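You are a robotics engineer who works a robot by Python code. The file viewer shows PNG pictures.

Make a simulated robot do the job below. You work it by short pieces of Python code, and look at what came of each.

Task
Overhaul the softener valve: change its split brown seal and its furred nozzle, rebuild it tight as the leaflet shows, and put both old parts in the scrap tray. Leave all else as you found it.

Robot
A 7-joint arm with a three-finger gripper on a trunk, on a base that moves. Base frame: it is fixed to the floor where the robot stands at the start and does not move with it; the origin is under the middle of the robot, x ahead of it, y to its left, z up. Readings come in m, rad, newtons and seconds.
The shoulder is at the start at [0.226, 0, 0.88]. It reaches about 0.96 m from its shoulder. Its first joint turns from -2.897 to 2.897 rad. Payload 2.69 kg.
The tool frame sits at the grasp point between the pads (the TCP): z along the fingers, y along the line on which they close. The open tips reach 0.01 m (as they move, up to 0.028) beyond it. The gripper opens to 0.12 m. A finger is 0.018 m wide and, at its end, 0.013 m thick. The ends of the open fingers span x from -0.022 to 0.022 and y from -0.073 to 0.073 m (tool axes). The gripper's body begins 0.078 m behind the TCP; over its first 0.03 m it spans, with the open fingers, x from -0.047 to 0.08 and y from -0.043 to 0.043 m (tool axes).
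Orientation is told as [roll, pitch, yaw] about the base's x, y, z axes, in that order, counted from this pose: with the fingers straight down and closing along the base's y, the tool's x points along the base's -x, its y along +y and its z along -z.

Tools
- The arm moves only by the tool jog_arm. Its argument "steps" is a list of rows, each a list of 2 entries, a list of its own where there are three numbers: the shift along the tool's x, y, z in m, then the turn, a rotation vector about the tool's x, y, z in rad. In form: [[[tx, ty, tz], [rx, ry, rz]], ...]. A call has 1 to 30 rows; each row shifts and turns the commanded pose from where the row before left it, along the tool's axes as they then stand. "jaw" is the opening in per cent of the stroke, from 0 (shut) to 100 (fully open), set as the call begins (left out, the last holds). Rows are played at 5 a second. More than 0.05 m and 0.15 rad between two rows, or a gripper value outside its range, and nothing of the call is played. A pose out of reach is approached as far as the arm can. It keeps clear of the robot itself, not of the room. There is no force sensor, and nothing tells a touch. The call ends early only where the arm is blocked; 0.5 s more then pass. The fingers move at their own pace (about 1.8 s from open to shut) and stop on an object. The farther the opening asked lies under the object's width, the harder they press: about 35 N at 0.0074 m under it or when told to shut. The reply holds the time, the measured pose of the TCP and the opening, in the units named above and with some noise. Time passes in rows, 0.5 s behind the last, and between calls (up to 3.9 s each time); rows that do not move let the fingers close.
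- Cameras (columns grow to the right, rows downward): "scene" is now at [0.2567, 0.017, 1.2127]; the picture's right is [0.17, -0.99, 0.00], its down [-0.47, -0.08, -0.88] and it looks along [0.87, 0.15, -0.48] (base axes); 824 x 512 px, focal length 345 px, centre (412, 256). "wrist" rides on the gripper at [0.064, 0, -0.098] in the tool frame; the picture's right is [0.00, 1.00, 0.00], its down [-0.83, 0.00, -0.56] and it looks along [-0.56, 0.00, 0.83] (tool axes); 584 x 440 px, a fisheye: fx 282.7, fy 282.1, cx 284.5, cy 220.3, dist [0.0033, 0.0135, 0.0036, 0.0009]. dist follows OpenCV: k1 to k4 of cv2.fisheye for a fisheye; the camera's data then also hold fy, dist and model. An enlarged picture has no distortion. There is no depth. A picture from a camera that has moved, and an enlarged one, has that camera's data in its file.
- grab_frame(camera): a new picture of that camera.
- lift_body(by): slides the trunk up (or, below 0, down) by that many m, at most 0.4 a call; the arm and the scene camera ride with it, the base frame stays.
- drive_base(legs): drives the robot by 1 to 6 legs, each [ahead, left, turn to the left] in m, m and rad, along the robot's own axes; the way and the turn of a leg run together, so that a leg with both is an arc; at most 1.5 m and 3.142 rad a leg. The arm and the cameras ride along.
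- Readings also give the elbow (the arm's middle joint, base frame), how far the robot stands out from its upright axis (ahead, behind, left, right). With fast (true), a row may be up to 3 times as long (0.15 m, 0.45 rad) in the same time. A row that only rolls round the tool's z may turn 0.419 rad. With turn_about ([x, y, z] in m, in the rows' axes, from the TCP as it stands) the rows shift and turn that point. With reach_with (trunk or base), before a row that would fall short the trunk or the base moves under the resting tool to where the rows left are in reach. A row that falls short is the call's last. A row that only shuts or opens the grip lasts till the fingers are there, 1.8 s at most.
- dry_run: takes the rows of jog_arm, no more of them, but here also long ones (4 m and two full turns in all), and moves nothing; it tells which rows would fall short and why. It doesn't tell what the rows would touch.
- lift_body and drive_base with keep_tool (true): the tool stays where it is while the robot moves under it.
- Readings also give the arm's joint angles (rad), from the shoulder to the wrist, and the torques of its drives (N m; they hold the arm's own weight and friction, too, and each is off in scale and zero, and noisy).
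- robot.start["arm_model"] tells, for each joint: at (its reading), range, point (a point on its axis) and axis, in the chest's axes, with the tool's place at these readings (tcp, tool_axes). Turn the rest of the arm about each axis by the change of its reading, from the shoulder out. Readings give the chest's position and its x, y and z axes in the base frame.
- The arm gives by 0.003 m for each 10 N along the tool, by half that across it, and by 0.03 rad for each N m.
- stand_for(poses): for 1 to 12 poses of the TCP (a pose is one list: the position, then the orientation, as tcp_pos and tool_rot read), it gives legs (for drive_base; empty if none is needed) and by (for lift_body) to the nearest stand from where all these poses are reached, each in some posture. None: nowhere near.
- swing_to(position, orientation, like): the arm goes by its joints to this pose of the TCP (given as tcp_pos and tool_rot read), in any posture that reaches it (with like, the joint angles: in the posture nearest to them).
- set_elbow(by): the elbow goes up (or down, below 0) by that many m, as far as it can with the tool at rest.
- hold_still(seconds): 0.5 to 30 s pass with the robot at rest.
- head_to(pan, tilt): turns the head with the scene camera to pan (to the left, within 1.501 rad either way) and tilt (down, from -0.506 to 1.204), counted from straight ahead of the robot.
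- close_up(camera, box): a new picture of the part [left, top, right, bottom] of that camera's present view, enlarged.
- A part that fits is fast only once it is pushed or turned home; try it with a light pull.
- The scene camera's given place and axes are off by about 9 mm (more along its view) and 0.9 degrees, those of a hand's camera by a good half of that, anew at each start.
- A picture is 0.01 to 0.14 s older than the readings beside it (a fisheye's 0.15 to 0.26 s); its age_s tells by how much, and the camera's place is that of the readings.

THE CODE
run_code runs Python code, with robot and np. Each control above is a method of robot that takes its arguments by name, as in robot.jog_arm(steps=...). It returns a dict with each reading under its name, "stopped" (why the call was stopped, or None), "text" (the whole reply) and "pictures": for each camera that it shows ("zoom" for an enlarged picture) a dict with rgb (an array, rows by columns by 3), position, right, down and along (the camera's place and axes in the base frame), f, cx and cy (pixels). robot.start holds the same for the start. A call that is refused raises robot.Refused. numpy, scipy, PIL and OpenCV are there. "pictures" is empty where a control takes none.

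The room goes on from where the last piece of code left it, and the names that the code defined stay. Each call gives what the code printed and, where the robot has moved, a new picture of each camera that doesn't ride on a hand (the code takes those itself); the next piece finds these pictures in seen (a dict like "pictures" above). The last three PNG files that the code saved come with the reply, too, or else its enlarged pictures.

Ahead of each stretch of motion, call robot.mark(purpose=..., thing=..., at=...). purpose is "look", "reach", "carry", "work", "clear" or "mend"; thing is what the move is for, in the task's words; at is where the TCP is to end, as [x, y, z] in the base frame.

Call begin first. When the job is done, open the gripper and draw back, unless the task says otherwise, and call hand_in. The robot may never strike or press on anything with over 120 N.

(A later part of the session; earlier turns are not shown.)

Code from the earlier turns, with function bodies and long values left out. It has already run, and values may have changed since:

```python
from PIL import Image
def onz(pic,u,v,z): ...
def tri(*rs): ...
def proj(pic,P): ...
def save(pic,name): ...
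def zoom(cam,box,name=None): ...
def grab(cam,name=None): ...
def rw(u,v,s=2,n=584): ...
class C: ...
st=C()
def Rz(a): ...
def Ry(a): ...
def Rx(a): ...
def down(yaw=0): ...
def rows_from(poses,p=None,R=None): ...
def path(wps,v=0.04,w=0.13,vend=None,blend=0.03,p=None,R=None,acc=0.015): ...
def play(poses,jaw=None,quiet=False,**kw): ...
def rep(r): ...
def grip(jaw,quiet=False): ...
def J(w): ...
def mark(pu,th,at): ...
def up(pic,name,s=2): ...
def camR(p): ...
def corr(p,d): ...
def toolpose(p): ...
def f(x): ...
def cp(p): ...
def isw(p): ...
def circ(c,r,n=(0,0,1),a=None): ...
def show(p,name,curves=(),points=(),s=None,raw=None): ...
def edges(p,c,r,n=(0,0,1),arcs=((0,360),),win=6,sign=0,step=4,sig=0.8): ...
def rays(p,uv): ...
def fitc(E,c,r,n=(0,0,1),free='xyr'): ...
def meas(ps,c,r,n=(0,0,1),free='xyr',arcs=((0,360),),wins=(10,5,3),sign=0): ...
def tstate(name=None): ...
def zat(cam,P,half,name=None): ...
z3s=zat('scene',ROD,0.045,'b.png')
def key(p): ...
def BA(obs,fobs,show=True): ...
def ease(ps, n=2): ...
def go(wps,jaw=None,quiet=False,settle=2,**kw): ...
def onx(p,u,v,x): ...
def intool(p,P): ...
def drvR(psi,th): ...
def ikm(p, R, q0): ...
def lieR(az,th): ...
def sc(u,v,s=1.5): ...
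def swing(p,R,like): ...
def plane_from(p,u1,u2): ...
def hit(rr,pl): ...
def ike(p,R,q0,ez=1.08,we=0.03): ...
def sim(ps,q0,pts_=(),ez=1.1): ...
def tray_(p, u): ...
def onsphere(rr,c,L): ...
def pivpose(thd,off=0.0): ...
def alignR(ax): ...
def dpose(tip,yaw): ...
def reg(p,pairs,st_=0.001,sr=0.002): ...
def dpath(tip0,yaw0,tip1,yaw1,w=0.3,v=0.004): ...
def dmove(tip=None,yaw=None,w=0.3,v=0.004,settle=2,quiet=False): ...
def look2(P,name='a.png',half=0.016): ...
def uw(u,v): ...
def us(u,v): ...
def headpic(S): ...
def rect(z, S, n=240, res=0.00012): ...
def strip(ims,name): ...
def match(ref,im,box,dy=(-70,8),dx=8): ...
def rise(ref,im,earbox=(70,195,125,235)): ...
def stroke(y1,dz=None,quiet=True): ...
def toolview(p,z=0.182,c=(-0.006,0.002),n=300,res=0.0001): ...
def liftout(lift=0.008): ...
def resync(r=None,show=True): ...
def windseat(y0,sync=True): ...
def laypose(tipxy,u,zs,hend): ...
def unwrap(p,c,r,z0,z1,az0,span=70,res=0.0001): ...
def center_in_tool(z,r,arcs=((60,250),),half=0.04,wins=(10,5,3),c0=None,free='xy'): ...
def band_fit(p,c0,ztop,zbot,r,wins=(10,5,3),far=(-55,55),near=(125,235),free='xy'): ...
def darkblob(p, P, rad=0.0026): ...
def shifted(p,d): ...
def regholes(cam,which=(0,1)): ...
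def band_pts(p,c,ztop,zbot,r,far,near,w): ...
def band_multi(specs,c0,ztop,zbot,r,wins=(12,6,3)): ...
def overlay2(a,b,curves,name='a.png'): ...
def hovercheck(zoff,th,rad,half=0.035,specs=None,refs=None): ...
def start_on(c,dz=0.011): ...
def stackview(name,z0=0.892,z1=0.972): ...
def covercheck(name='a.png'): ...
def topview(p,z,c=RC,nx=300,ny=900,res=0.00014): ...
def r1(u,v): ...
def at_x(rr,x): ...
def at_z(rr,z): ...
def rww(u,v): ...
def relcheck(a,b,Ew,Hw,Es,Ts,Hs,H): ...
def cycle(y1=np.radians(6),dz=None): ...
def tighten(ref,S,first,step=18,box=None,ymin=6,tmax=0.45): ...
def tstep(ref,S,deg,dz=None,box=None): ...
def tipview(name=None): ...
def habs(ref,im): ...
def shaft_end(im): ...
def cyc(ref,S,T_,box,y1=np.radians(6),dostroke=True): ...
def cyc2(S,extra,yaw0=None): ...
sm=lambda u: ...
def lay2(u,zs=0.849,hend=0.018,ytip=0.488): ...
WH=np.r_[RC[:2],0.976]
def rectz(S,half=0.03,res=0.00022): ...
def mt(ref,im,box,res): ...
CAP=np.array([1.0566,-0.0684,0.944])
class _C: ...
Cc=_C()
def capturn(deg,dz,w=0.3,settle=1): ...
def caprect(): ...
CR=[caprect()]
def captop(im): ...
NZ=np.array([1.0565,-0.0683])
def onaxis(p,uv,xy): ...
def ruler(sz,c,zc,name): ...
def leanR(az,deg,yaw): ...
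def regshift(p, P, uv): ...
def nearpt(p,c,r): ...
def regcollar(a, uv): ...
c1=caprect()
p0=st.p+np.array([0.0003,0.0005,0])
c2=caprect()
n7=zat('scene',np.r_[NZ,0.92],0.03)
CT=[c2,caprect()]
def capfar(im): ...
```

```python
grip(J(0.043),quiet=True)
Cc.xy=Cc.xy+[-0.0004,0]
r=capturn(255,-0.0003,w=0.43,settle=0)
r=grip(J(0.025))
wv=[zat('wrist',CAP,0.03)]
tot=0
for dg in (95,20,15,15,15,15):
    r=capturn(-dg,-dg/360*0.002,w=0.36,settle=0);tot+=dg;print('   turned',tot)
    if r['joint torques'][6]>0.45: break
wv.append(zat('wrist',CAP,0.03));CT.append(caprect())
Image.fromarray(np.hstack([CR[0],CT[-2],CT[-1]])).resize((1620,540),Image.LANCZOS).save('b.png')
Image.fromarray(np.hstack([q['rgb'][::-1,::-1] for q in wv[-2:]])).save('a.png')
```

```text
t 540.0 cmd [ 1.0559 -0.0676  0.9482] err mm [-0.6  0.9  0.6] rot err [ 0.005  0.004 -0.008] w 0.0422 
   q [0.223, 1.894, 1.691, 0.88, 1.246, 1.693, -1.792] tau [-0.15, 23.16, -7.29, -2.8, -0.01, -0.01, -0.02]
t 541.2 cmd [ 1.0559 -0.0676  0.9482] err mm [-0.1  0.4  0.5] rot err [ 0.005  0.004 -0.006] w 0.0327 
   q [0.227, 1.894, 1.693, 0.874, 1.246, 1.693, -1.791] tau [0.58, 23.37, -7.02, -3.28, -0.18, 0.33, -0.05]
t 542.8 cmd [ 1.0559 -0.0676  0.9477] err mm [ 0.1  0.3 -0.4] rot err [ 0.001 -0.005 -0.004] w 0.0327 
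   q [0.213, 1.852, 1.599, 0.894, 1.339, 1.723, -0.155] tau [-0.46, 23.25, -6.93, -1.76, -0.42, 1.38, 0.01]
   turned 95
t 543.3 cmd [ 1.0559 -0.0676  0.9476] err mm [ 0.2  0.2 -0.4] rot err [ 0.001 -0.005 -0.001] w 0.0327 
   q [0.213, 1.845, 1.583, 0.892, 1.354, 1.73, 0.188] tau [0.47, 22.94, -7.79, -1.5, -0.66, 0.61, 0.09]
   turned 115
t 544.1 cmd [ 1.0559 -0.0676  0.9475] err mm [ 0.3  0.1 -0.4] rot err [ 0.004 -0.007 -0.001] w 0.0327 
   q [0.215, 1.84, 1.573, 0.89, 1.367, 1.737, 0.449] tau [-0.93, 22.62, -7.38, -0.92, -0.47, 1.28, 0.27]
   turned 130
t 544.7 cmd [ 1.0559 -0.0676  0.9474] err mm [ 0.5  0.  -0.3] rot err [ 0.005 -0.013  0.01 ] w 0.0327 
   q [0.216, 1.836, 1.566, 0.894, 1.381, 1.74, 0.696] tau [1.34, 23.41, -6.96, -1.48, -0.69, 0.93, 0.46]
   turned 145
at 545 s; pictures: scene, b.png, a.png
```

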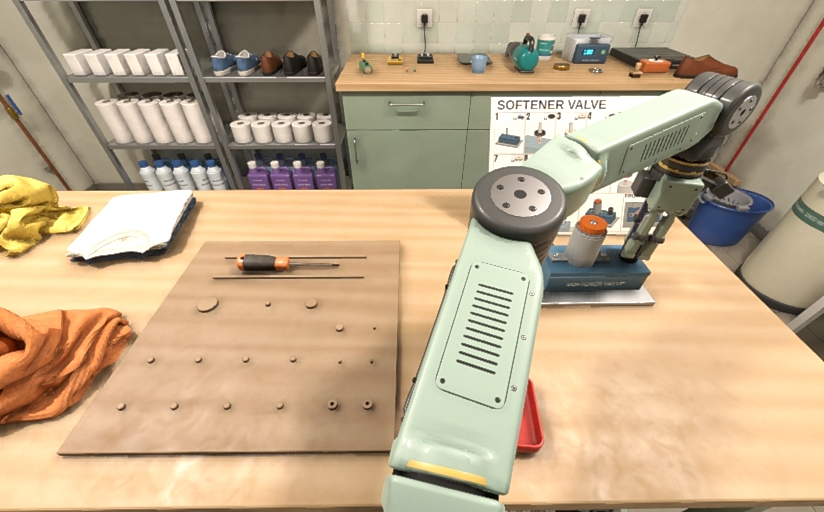

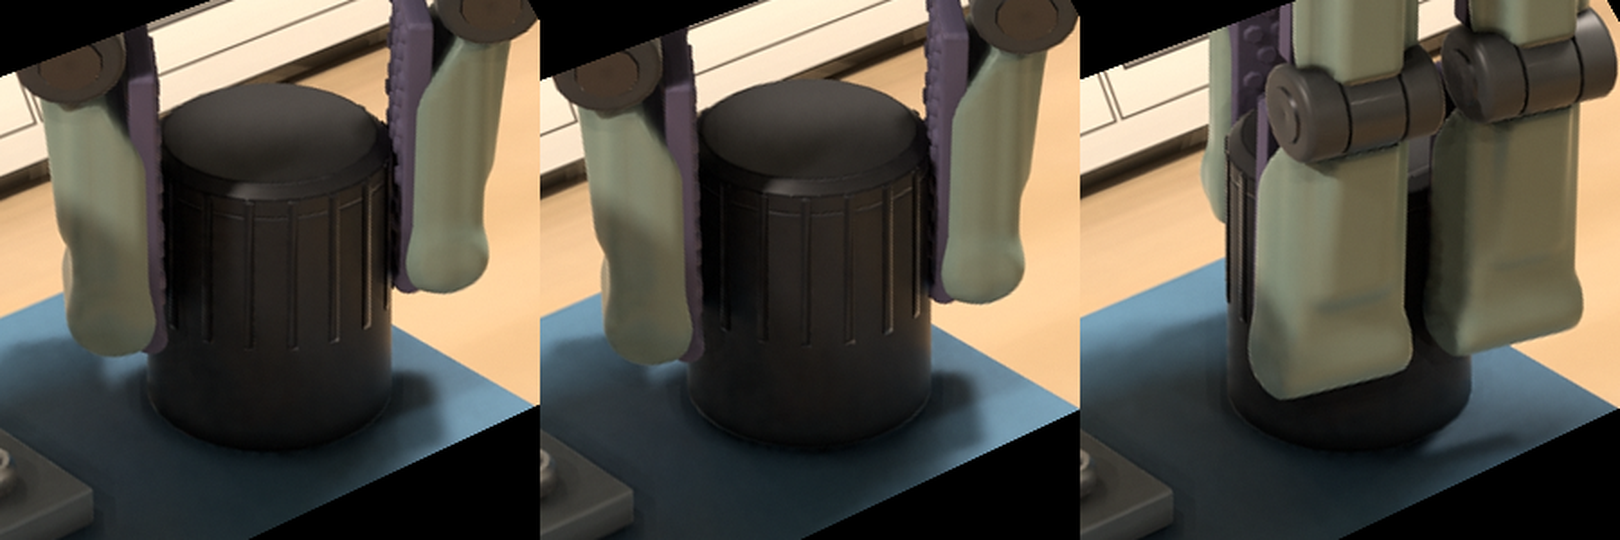

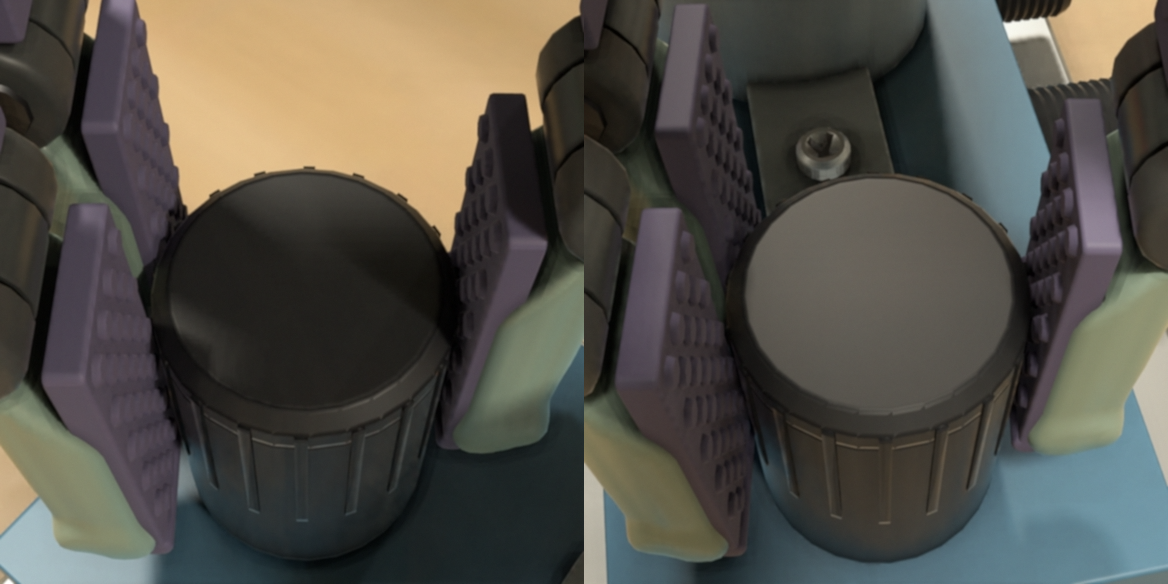

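```python
r=capturn(-12,0,w=0.14,settle=0)
wv.append(zat('wrist',CAP,0.03))
Image.fromarray(np.hstack([q['rgb'][::-1,::-1] for q in wv[-2:]])).save('a.png')
```

```text
t 545.5 cmd [ 1.0559 -0.0676  0.9474] err mm [-0.8 -2.   0.1] rot err [ 0.001 -0.012  0.008] w 0.033 
   q [0.213, 1.831, 1.555, 0.899, 1.386, 1.738, 0.902] tau [-0.75, 22.76, -7.63, -0.96, -0.54, 1.12, 0.48]
at 545 s; pictures: scene, a.png
```

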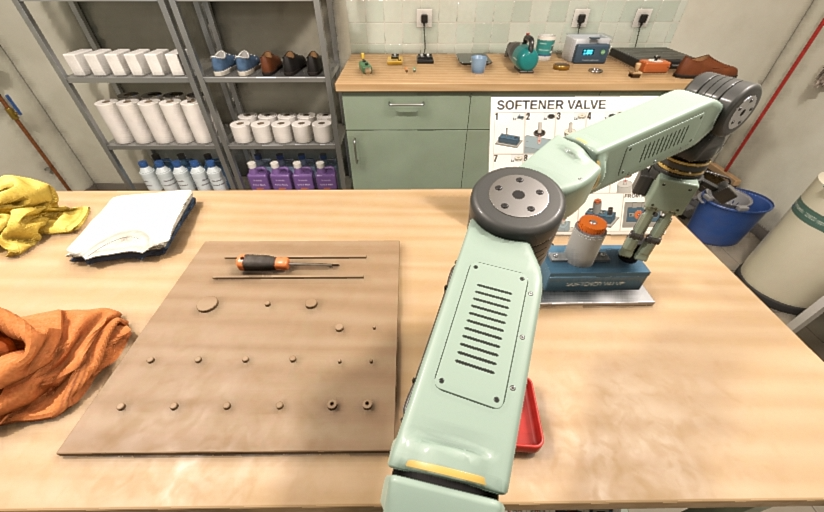

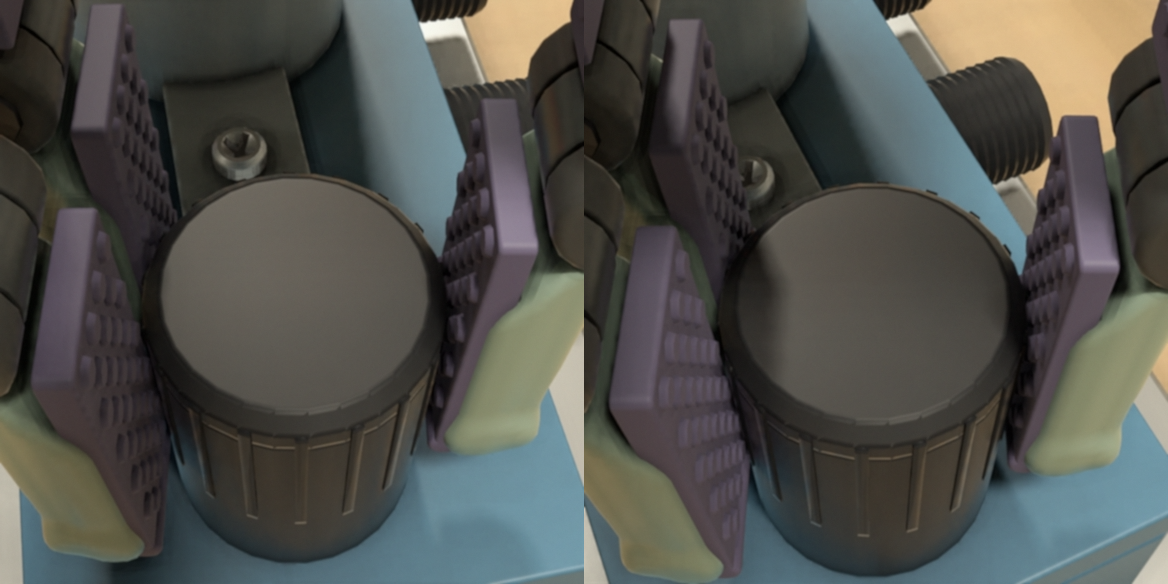

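```python
END=np.array([0.86,0.02,1.08])
mark('clear','black cap',END)
grip(J(0.046),quiet=True)
Rn=st.R
ps=ease(path([(st.p+[0,0,0.07],Rn),(np.array([0.97,-0.05,1.06]),Rn),(END,Rn)],v=0.045,blend=[0.03,0.05],acc=0.012),1)
print(robot.dry_run(steps=rows_from(ps))['text'][:100])
play(ps[:3],quiet=True) if False else None
r=play(ps,jaw=J(0.06))
s_end=grab('scene')
z=zat('scene',np.array([1.056,0.0,0.92]),0.085,'z.png')
c3=caprect();w3=rectz(WH)
Image.fromarray(np.vstack([np.hstack([CR[0],c3]),np.hstack([rect(z3s,WH,n=300,res=0.00022),w3])])).resize((1100,1100),Image.LANCZOS).save('b.png')
print('cap',mt(CR[0],c3,(120,35,180,112),0.00025),'ear',mt(CR[0],c3,(12,250,55,288),0.00025))
```

```text
every row is in reach
t 549.0 cmd [0.86 0.02 1.08] err mm [-0.2  2.  -0.4] rot err [ 0.004 -0.002 -0.01 ] w 0.0596 
   q [-0.168, 2.073, 1.225, 1.634, 1.03, 1.845, 0.419] tau [0.9, 14.43, -7.9, -4.39, -0.21, 0.16, -0.04]
cap (np.float64(-0.0), np.float64(0.0), 0.9) ear (np.float64(1.63), np.float64(-1.75), 0.8)
at 549 s; pictures: scene, z.png, b.png
```

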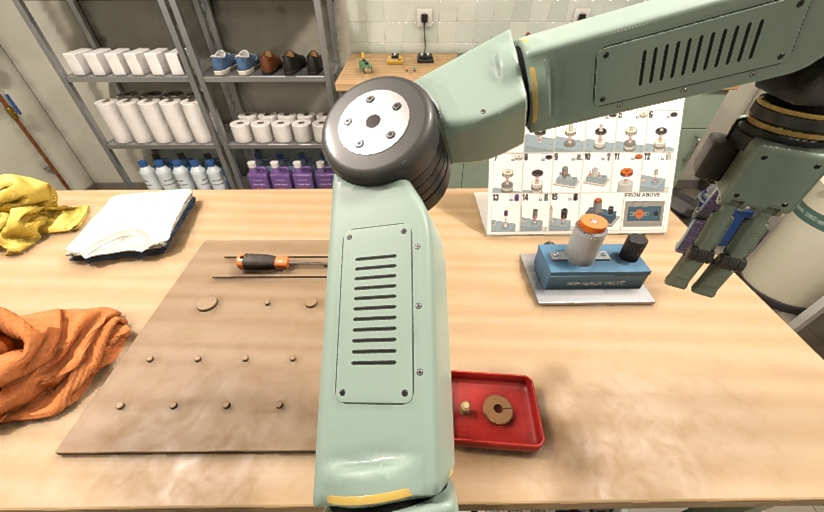

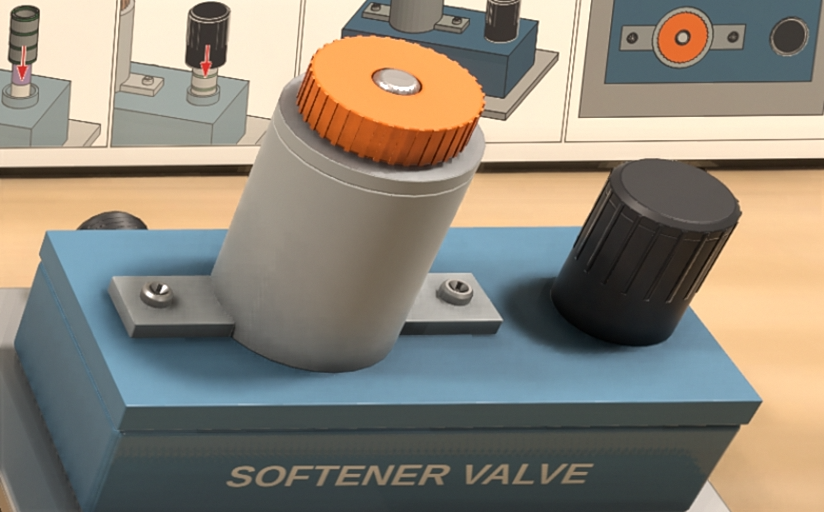

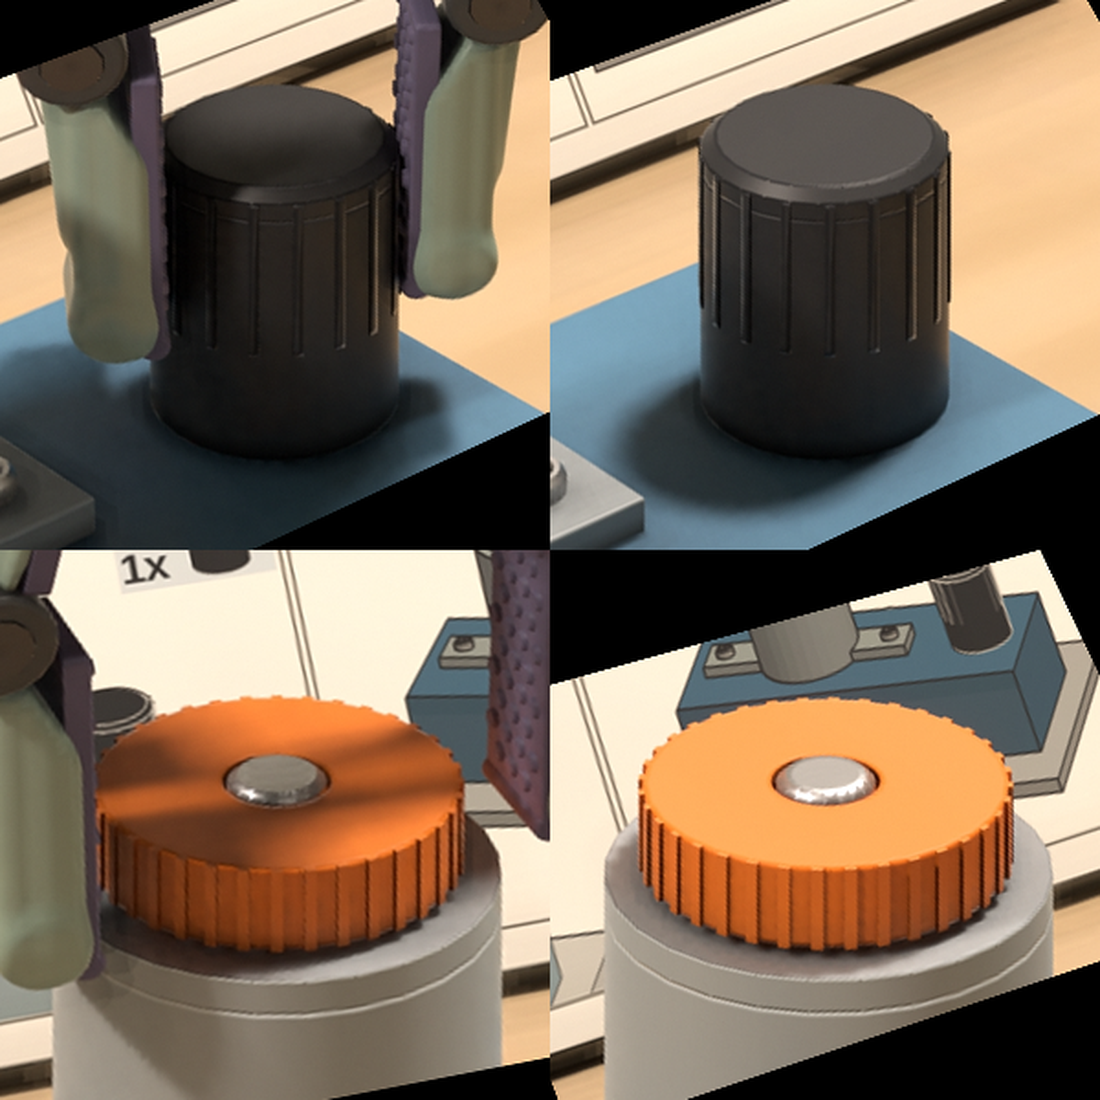

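```python
from PIL import Image
r = robot.grab_frame(camera="scene")
p = r["pictures"]["scene"]
Image.fromarray(np.asarray(p["rgb"]).astype(np.uint8)).save("final_scene.png")
r2 = robot.grab_frame(camera="wrist")
p2 = r2["pictures"]["wrist"]
Image.fromarray(np.asarray(p2["rgb"]).astype(np.uint8)).save("final_wrist.png")
print(r["text"][:1200])
```

```text
taken
at 549 s; pictures: final_scene.png, final_wrist.png
```

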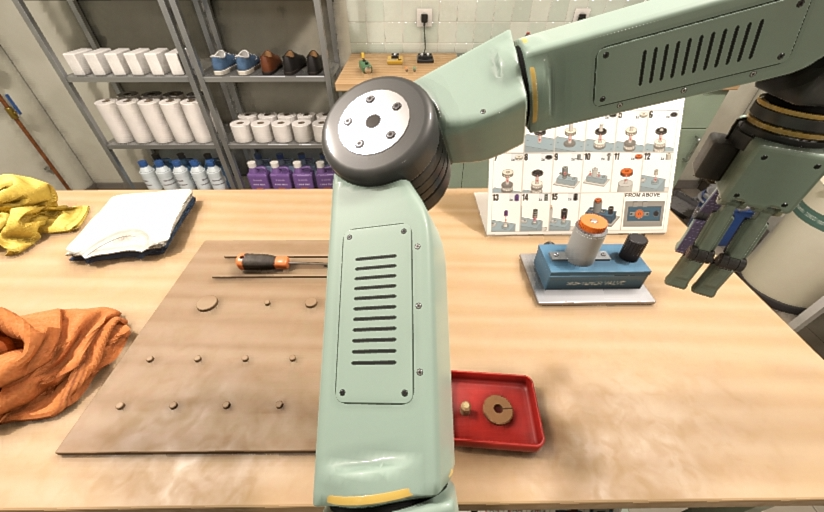

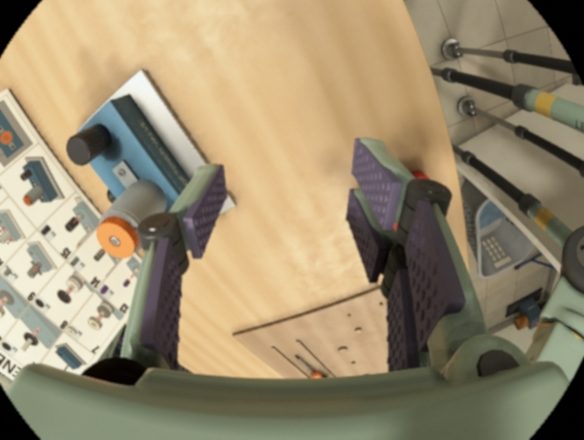

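Request:
hand_in()

```text
Handed in.
```

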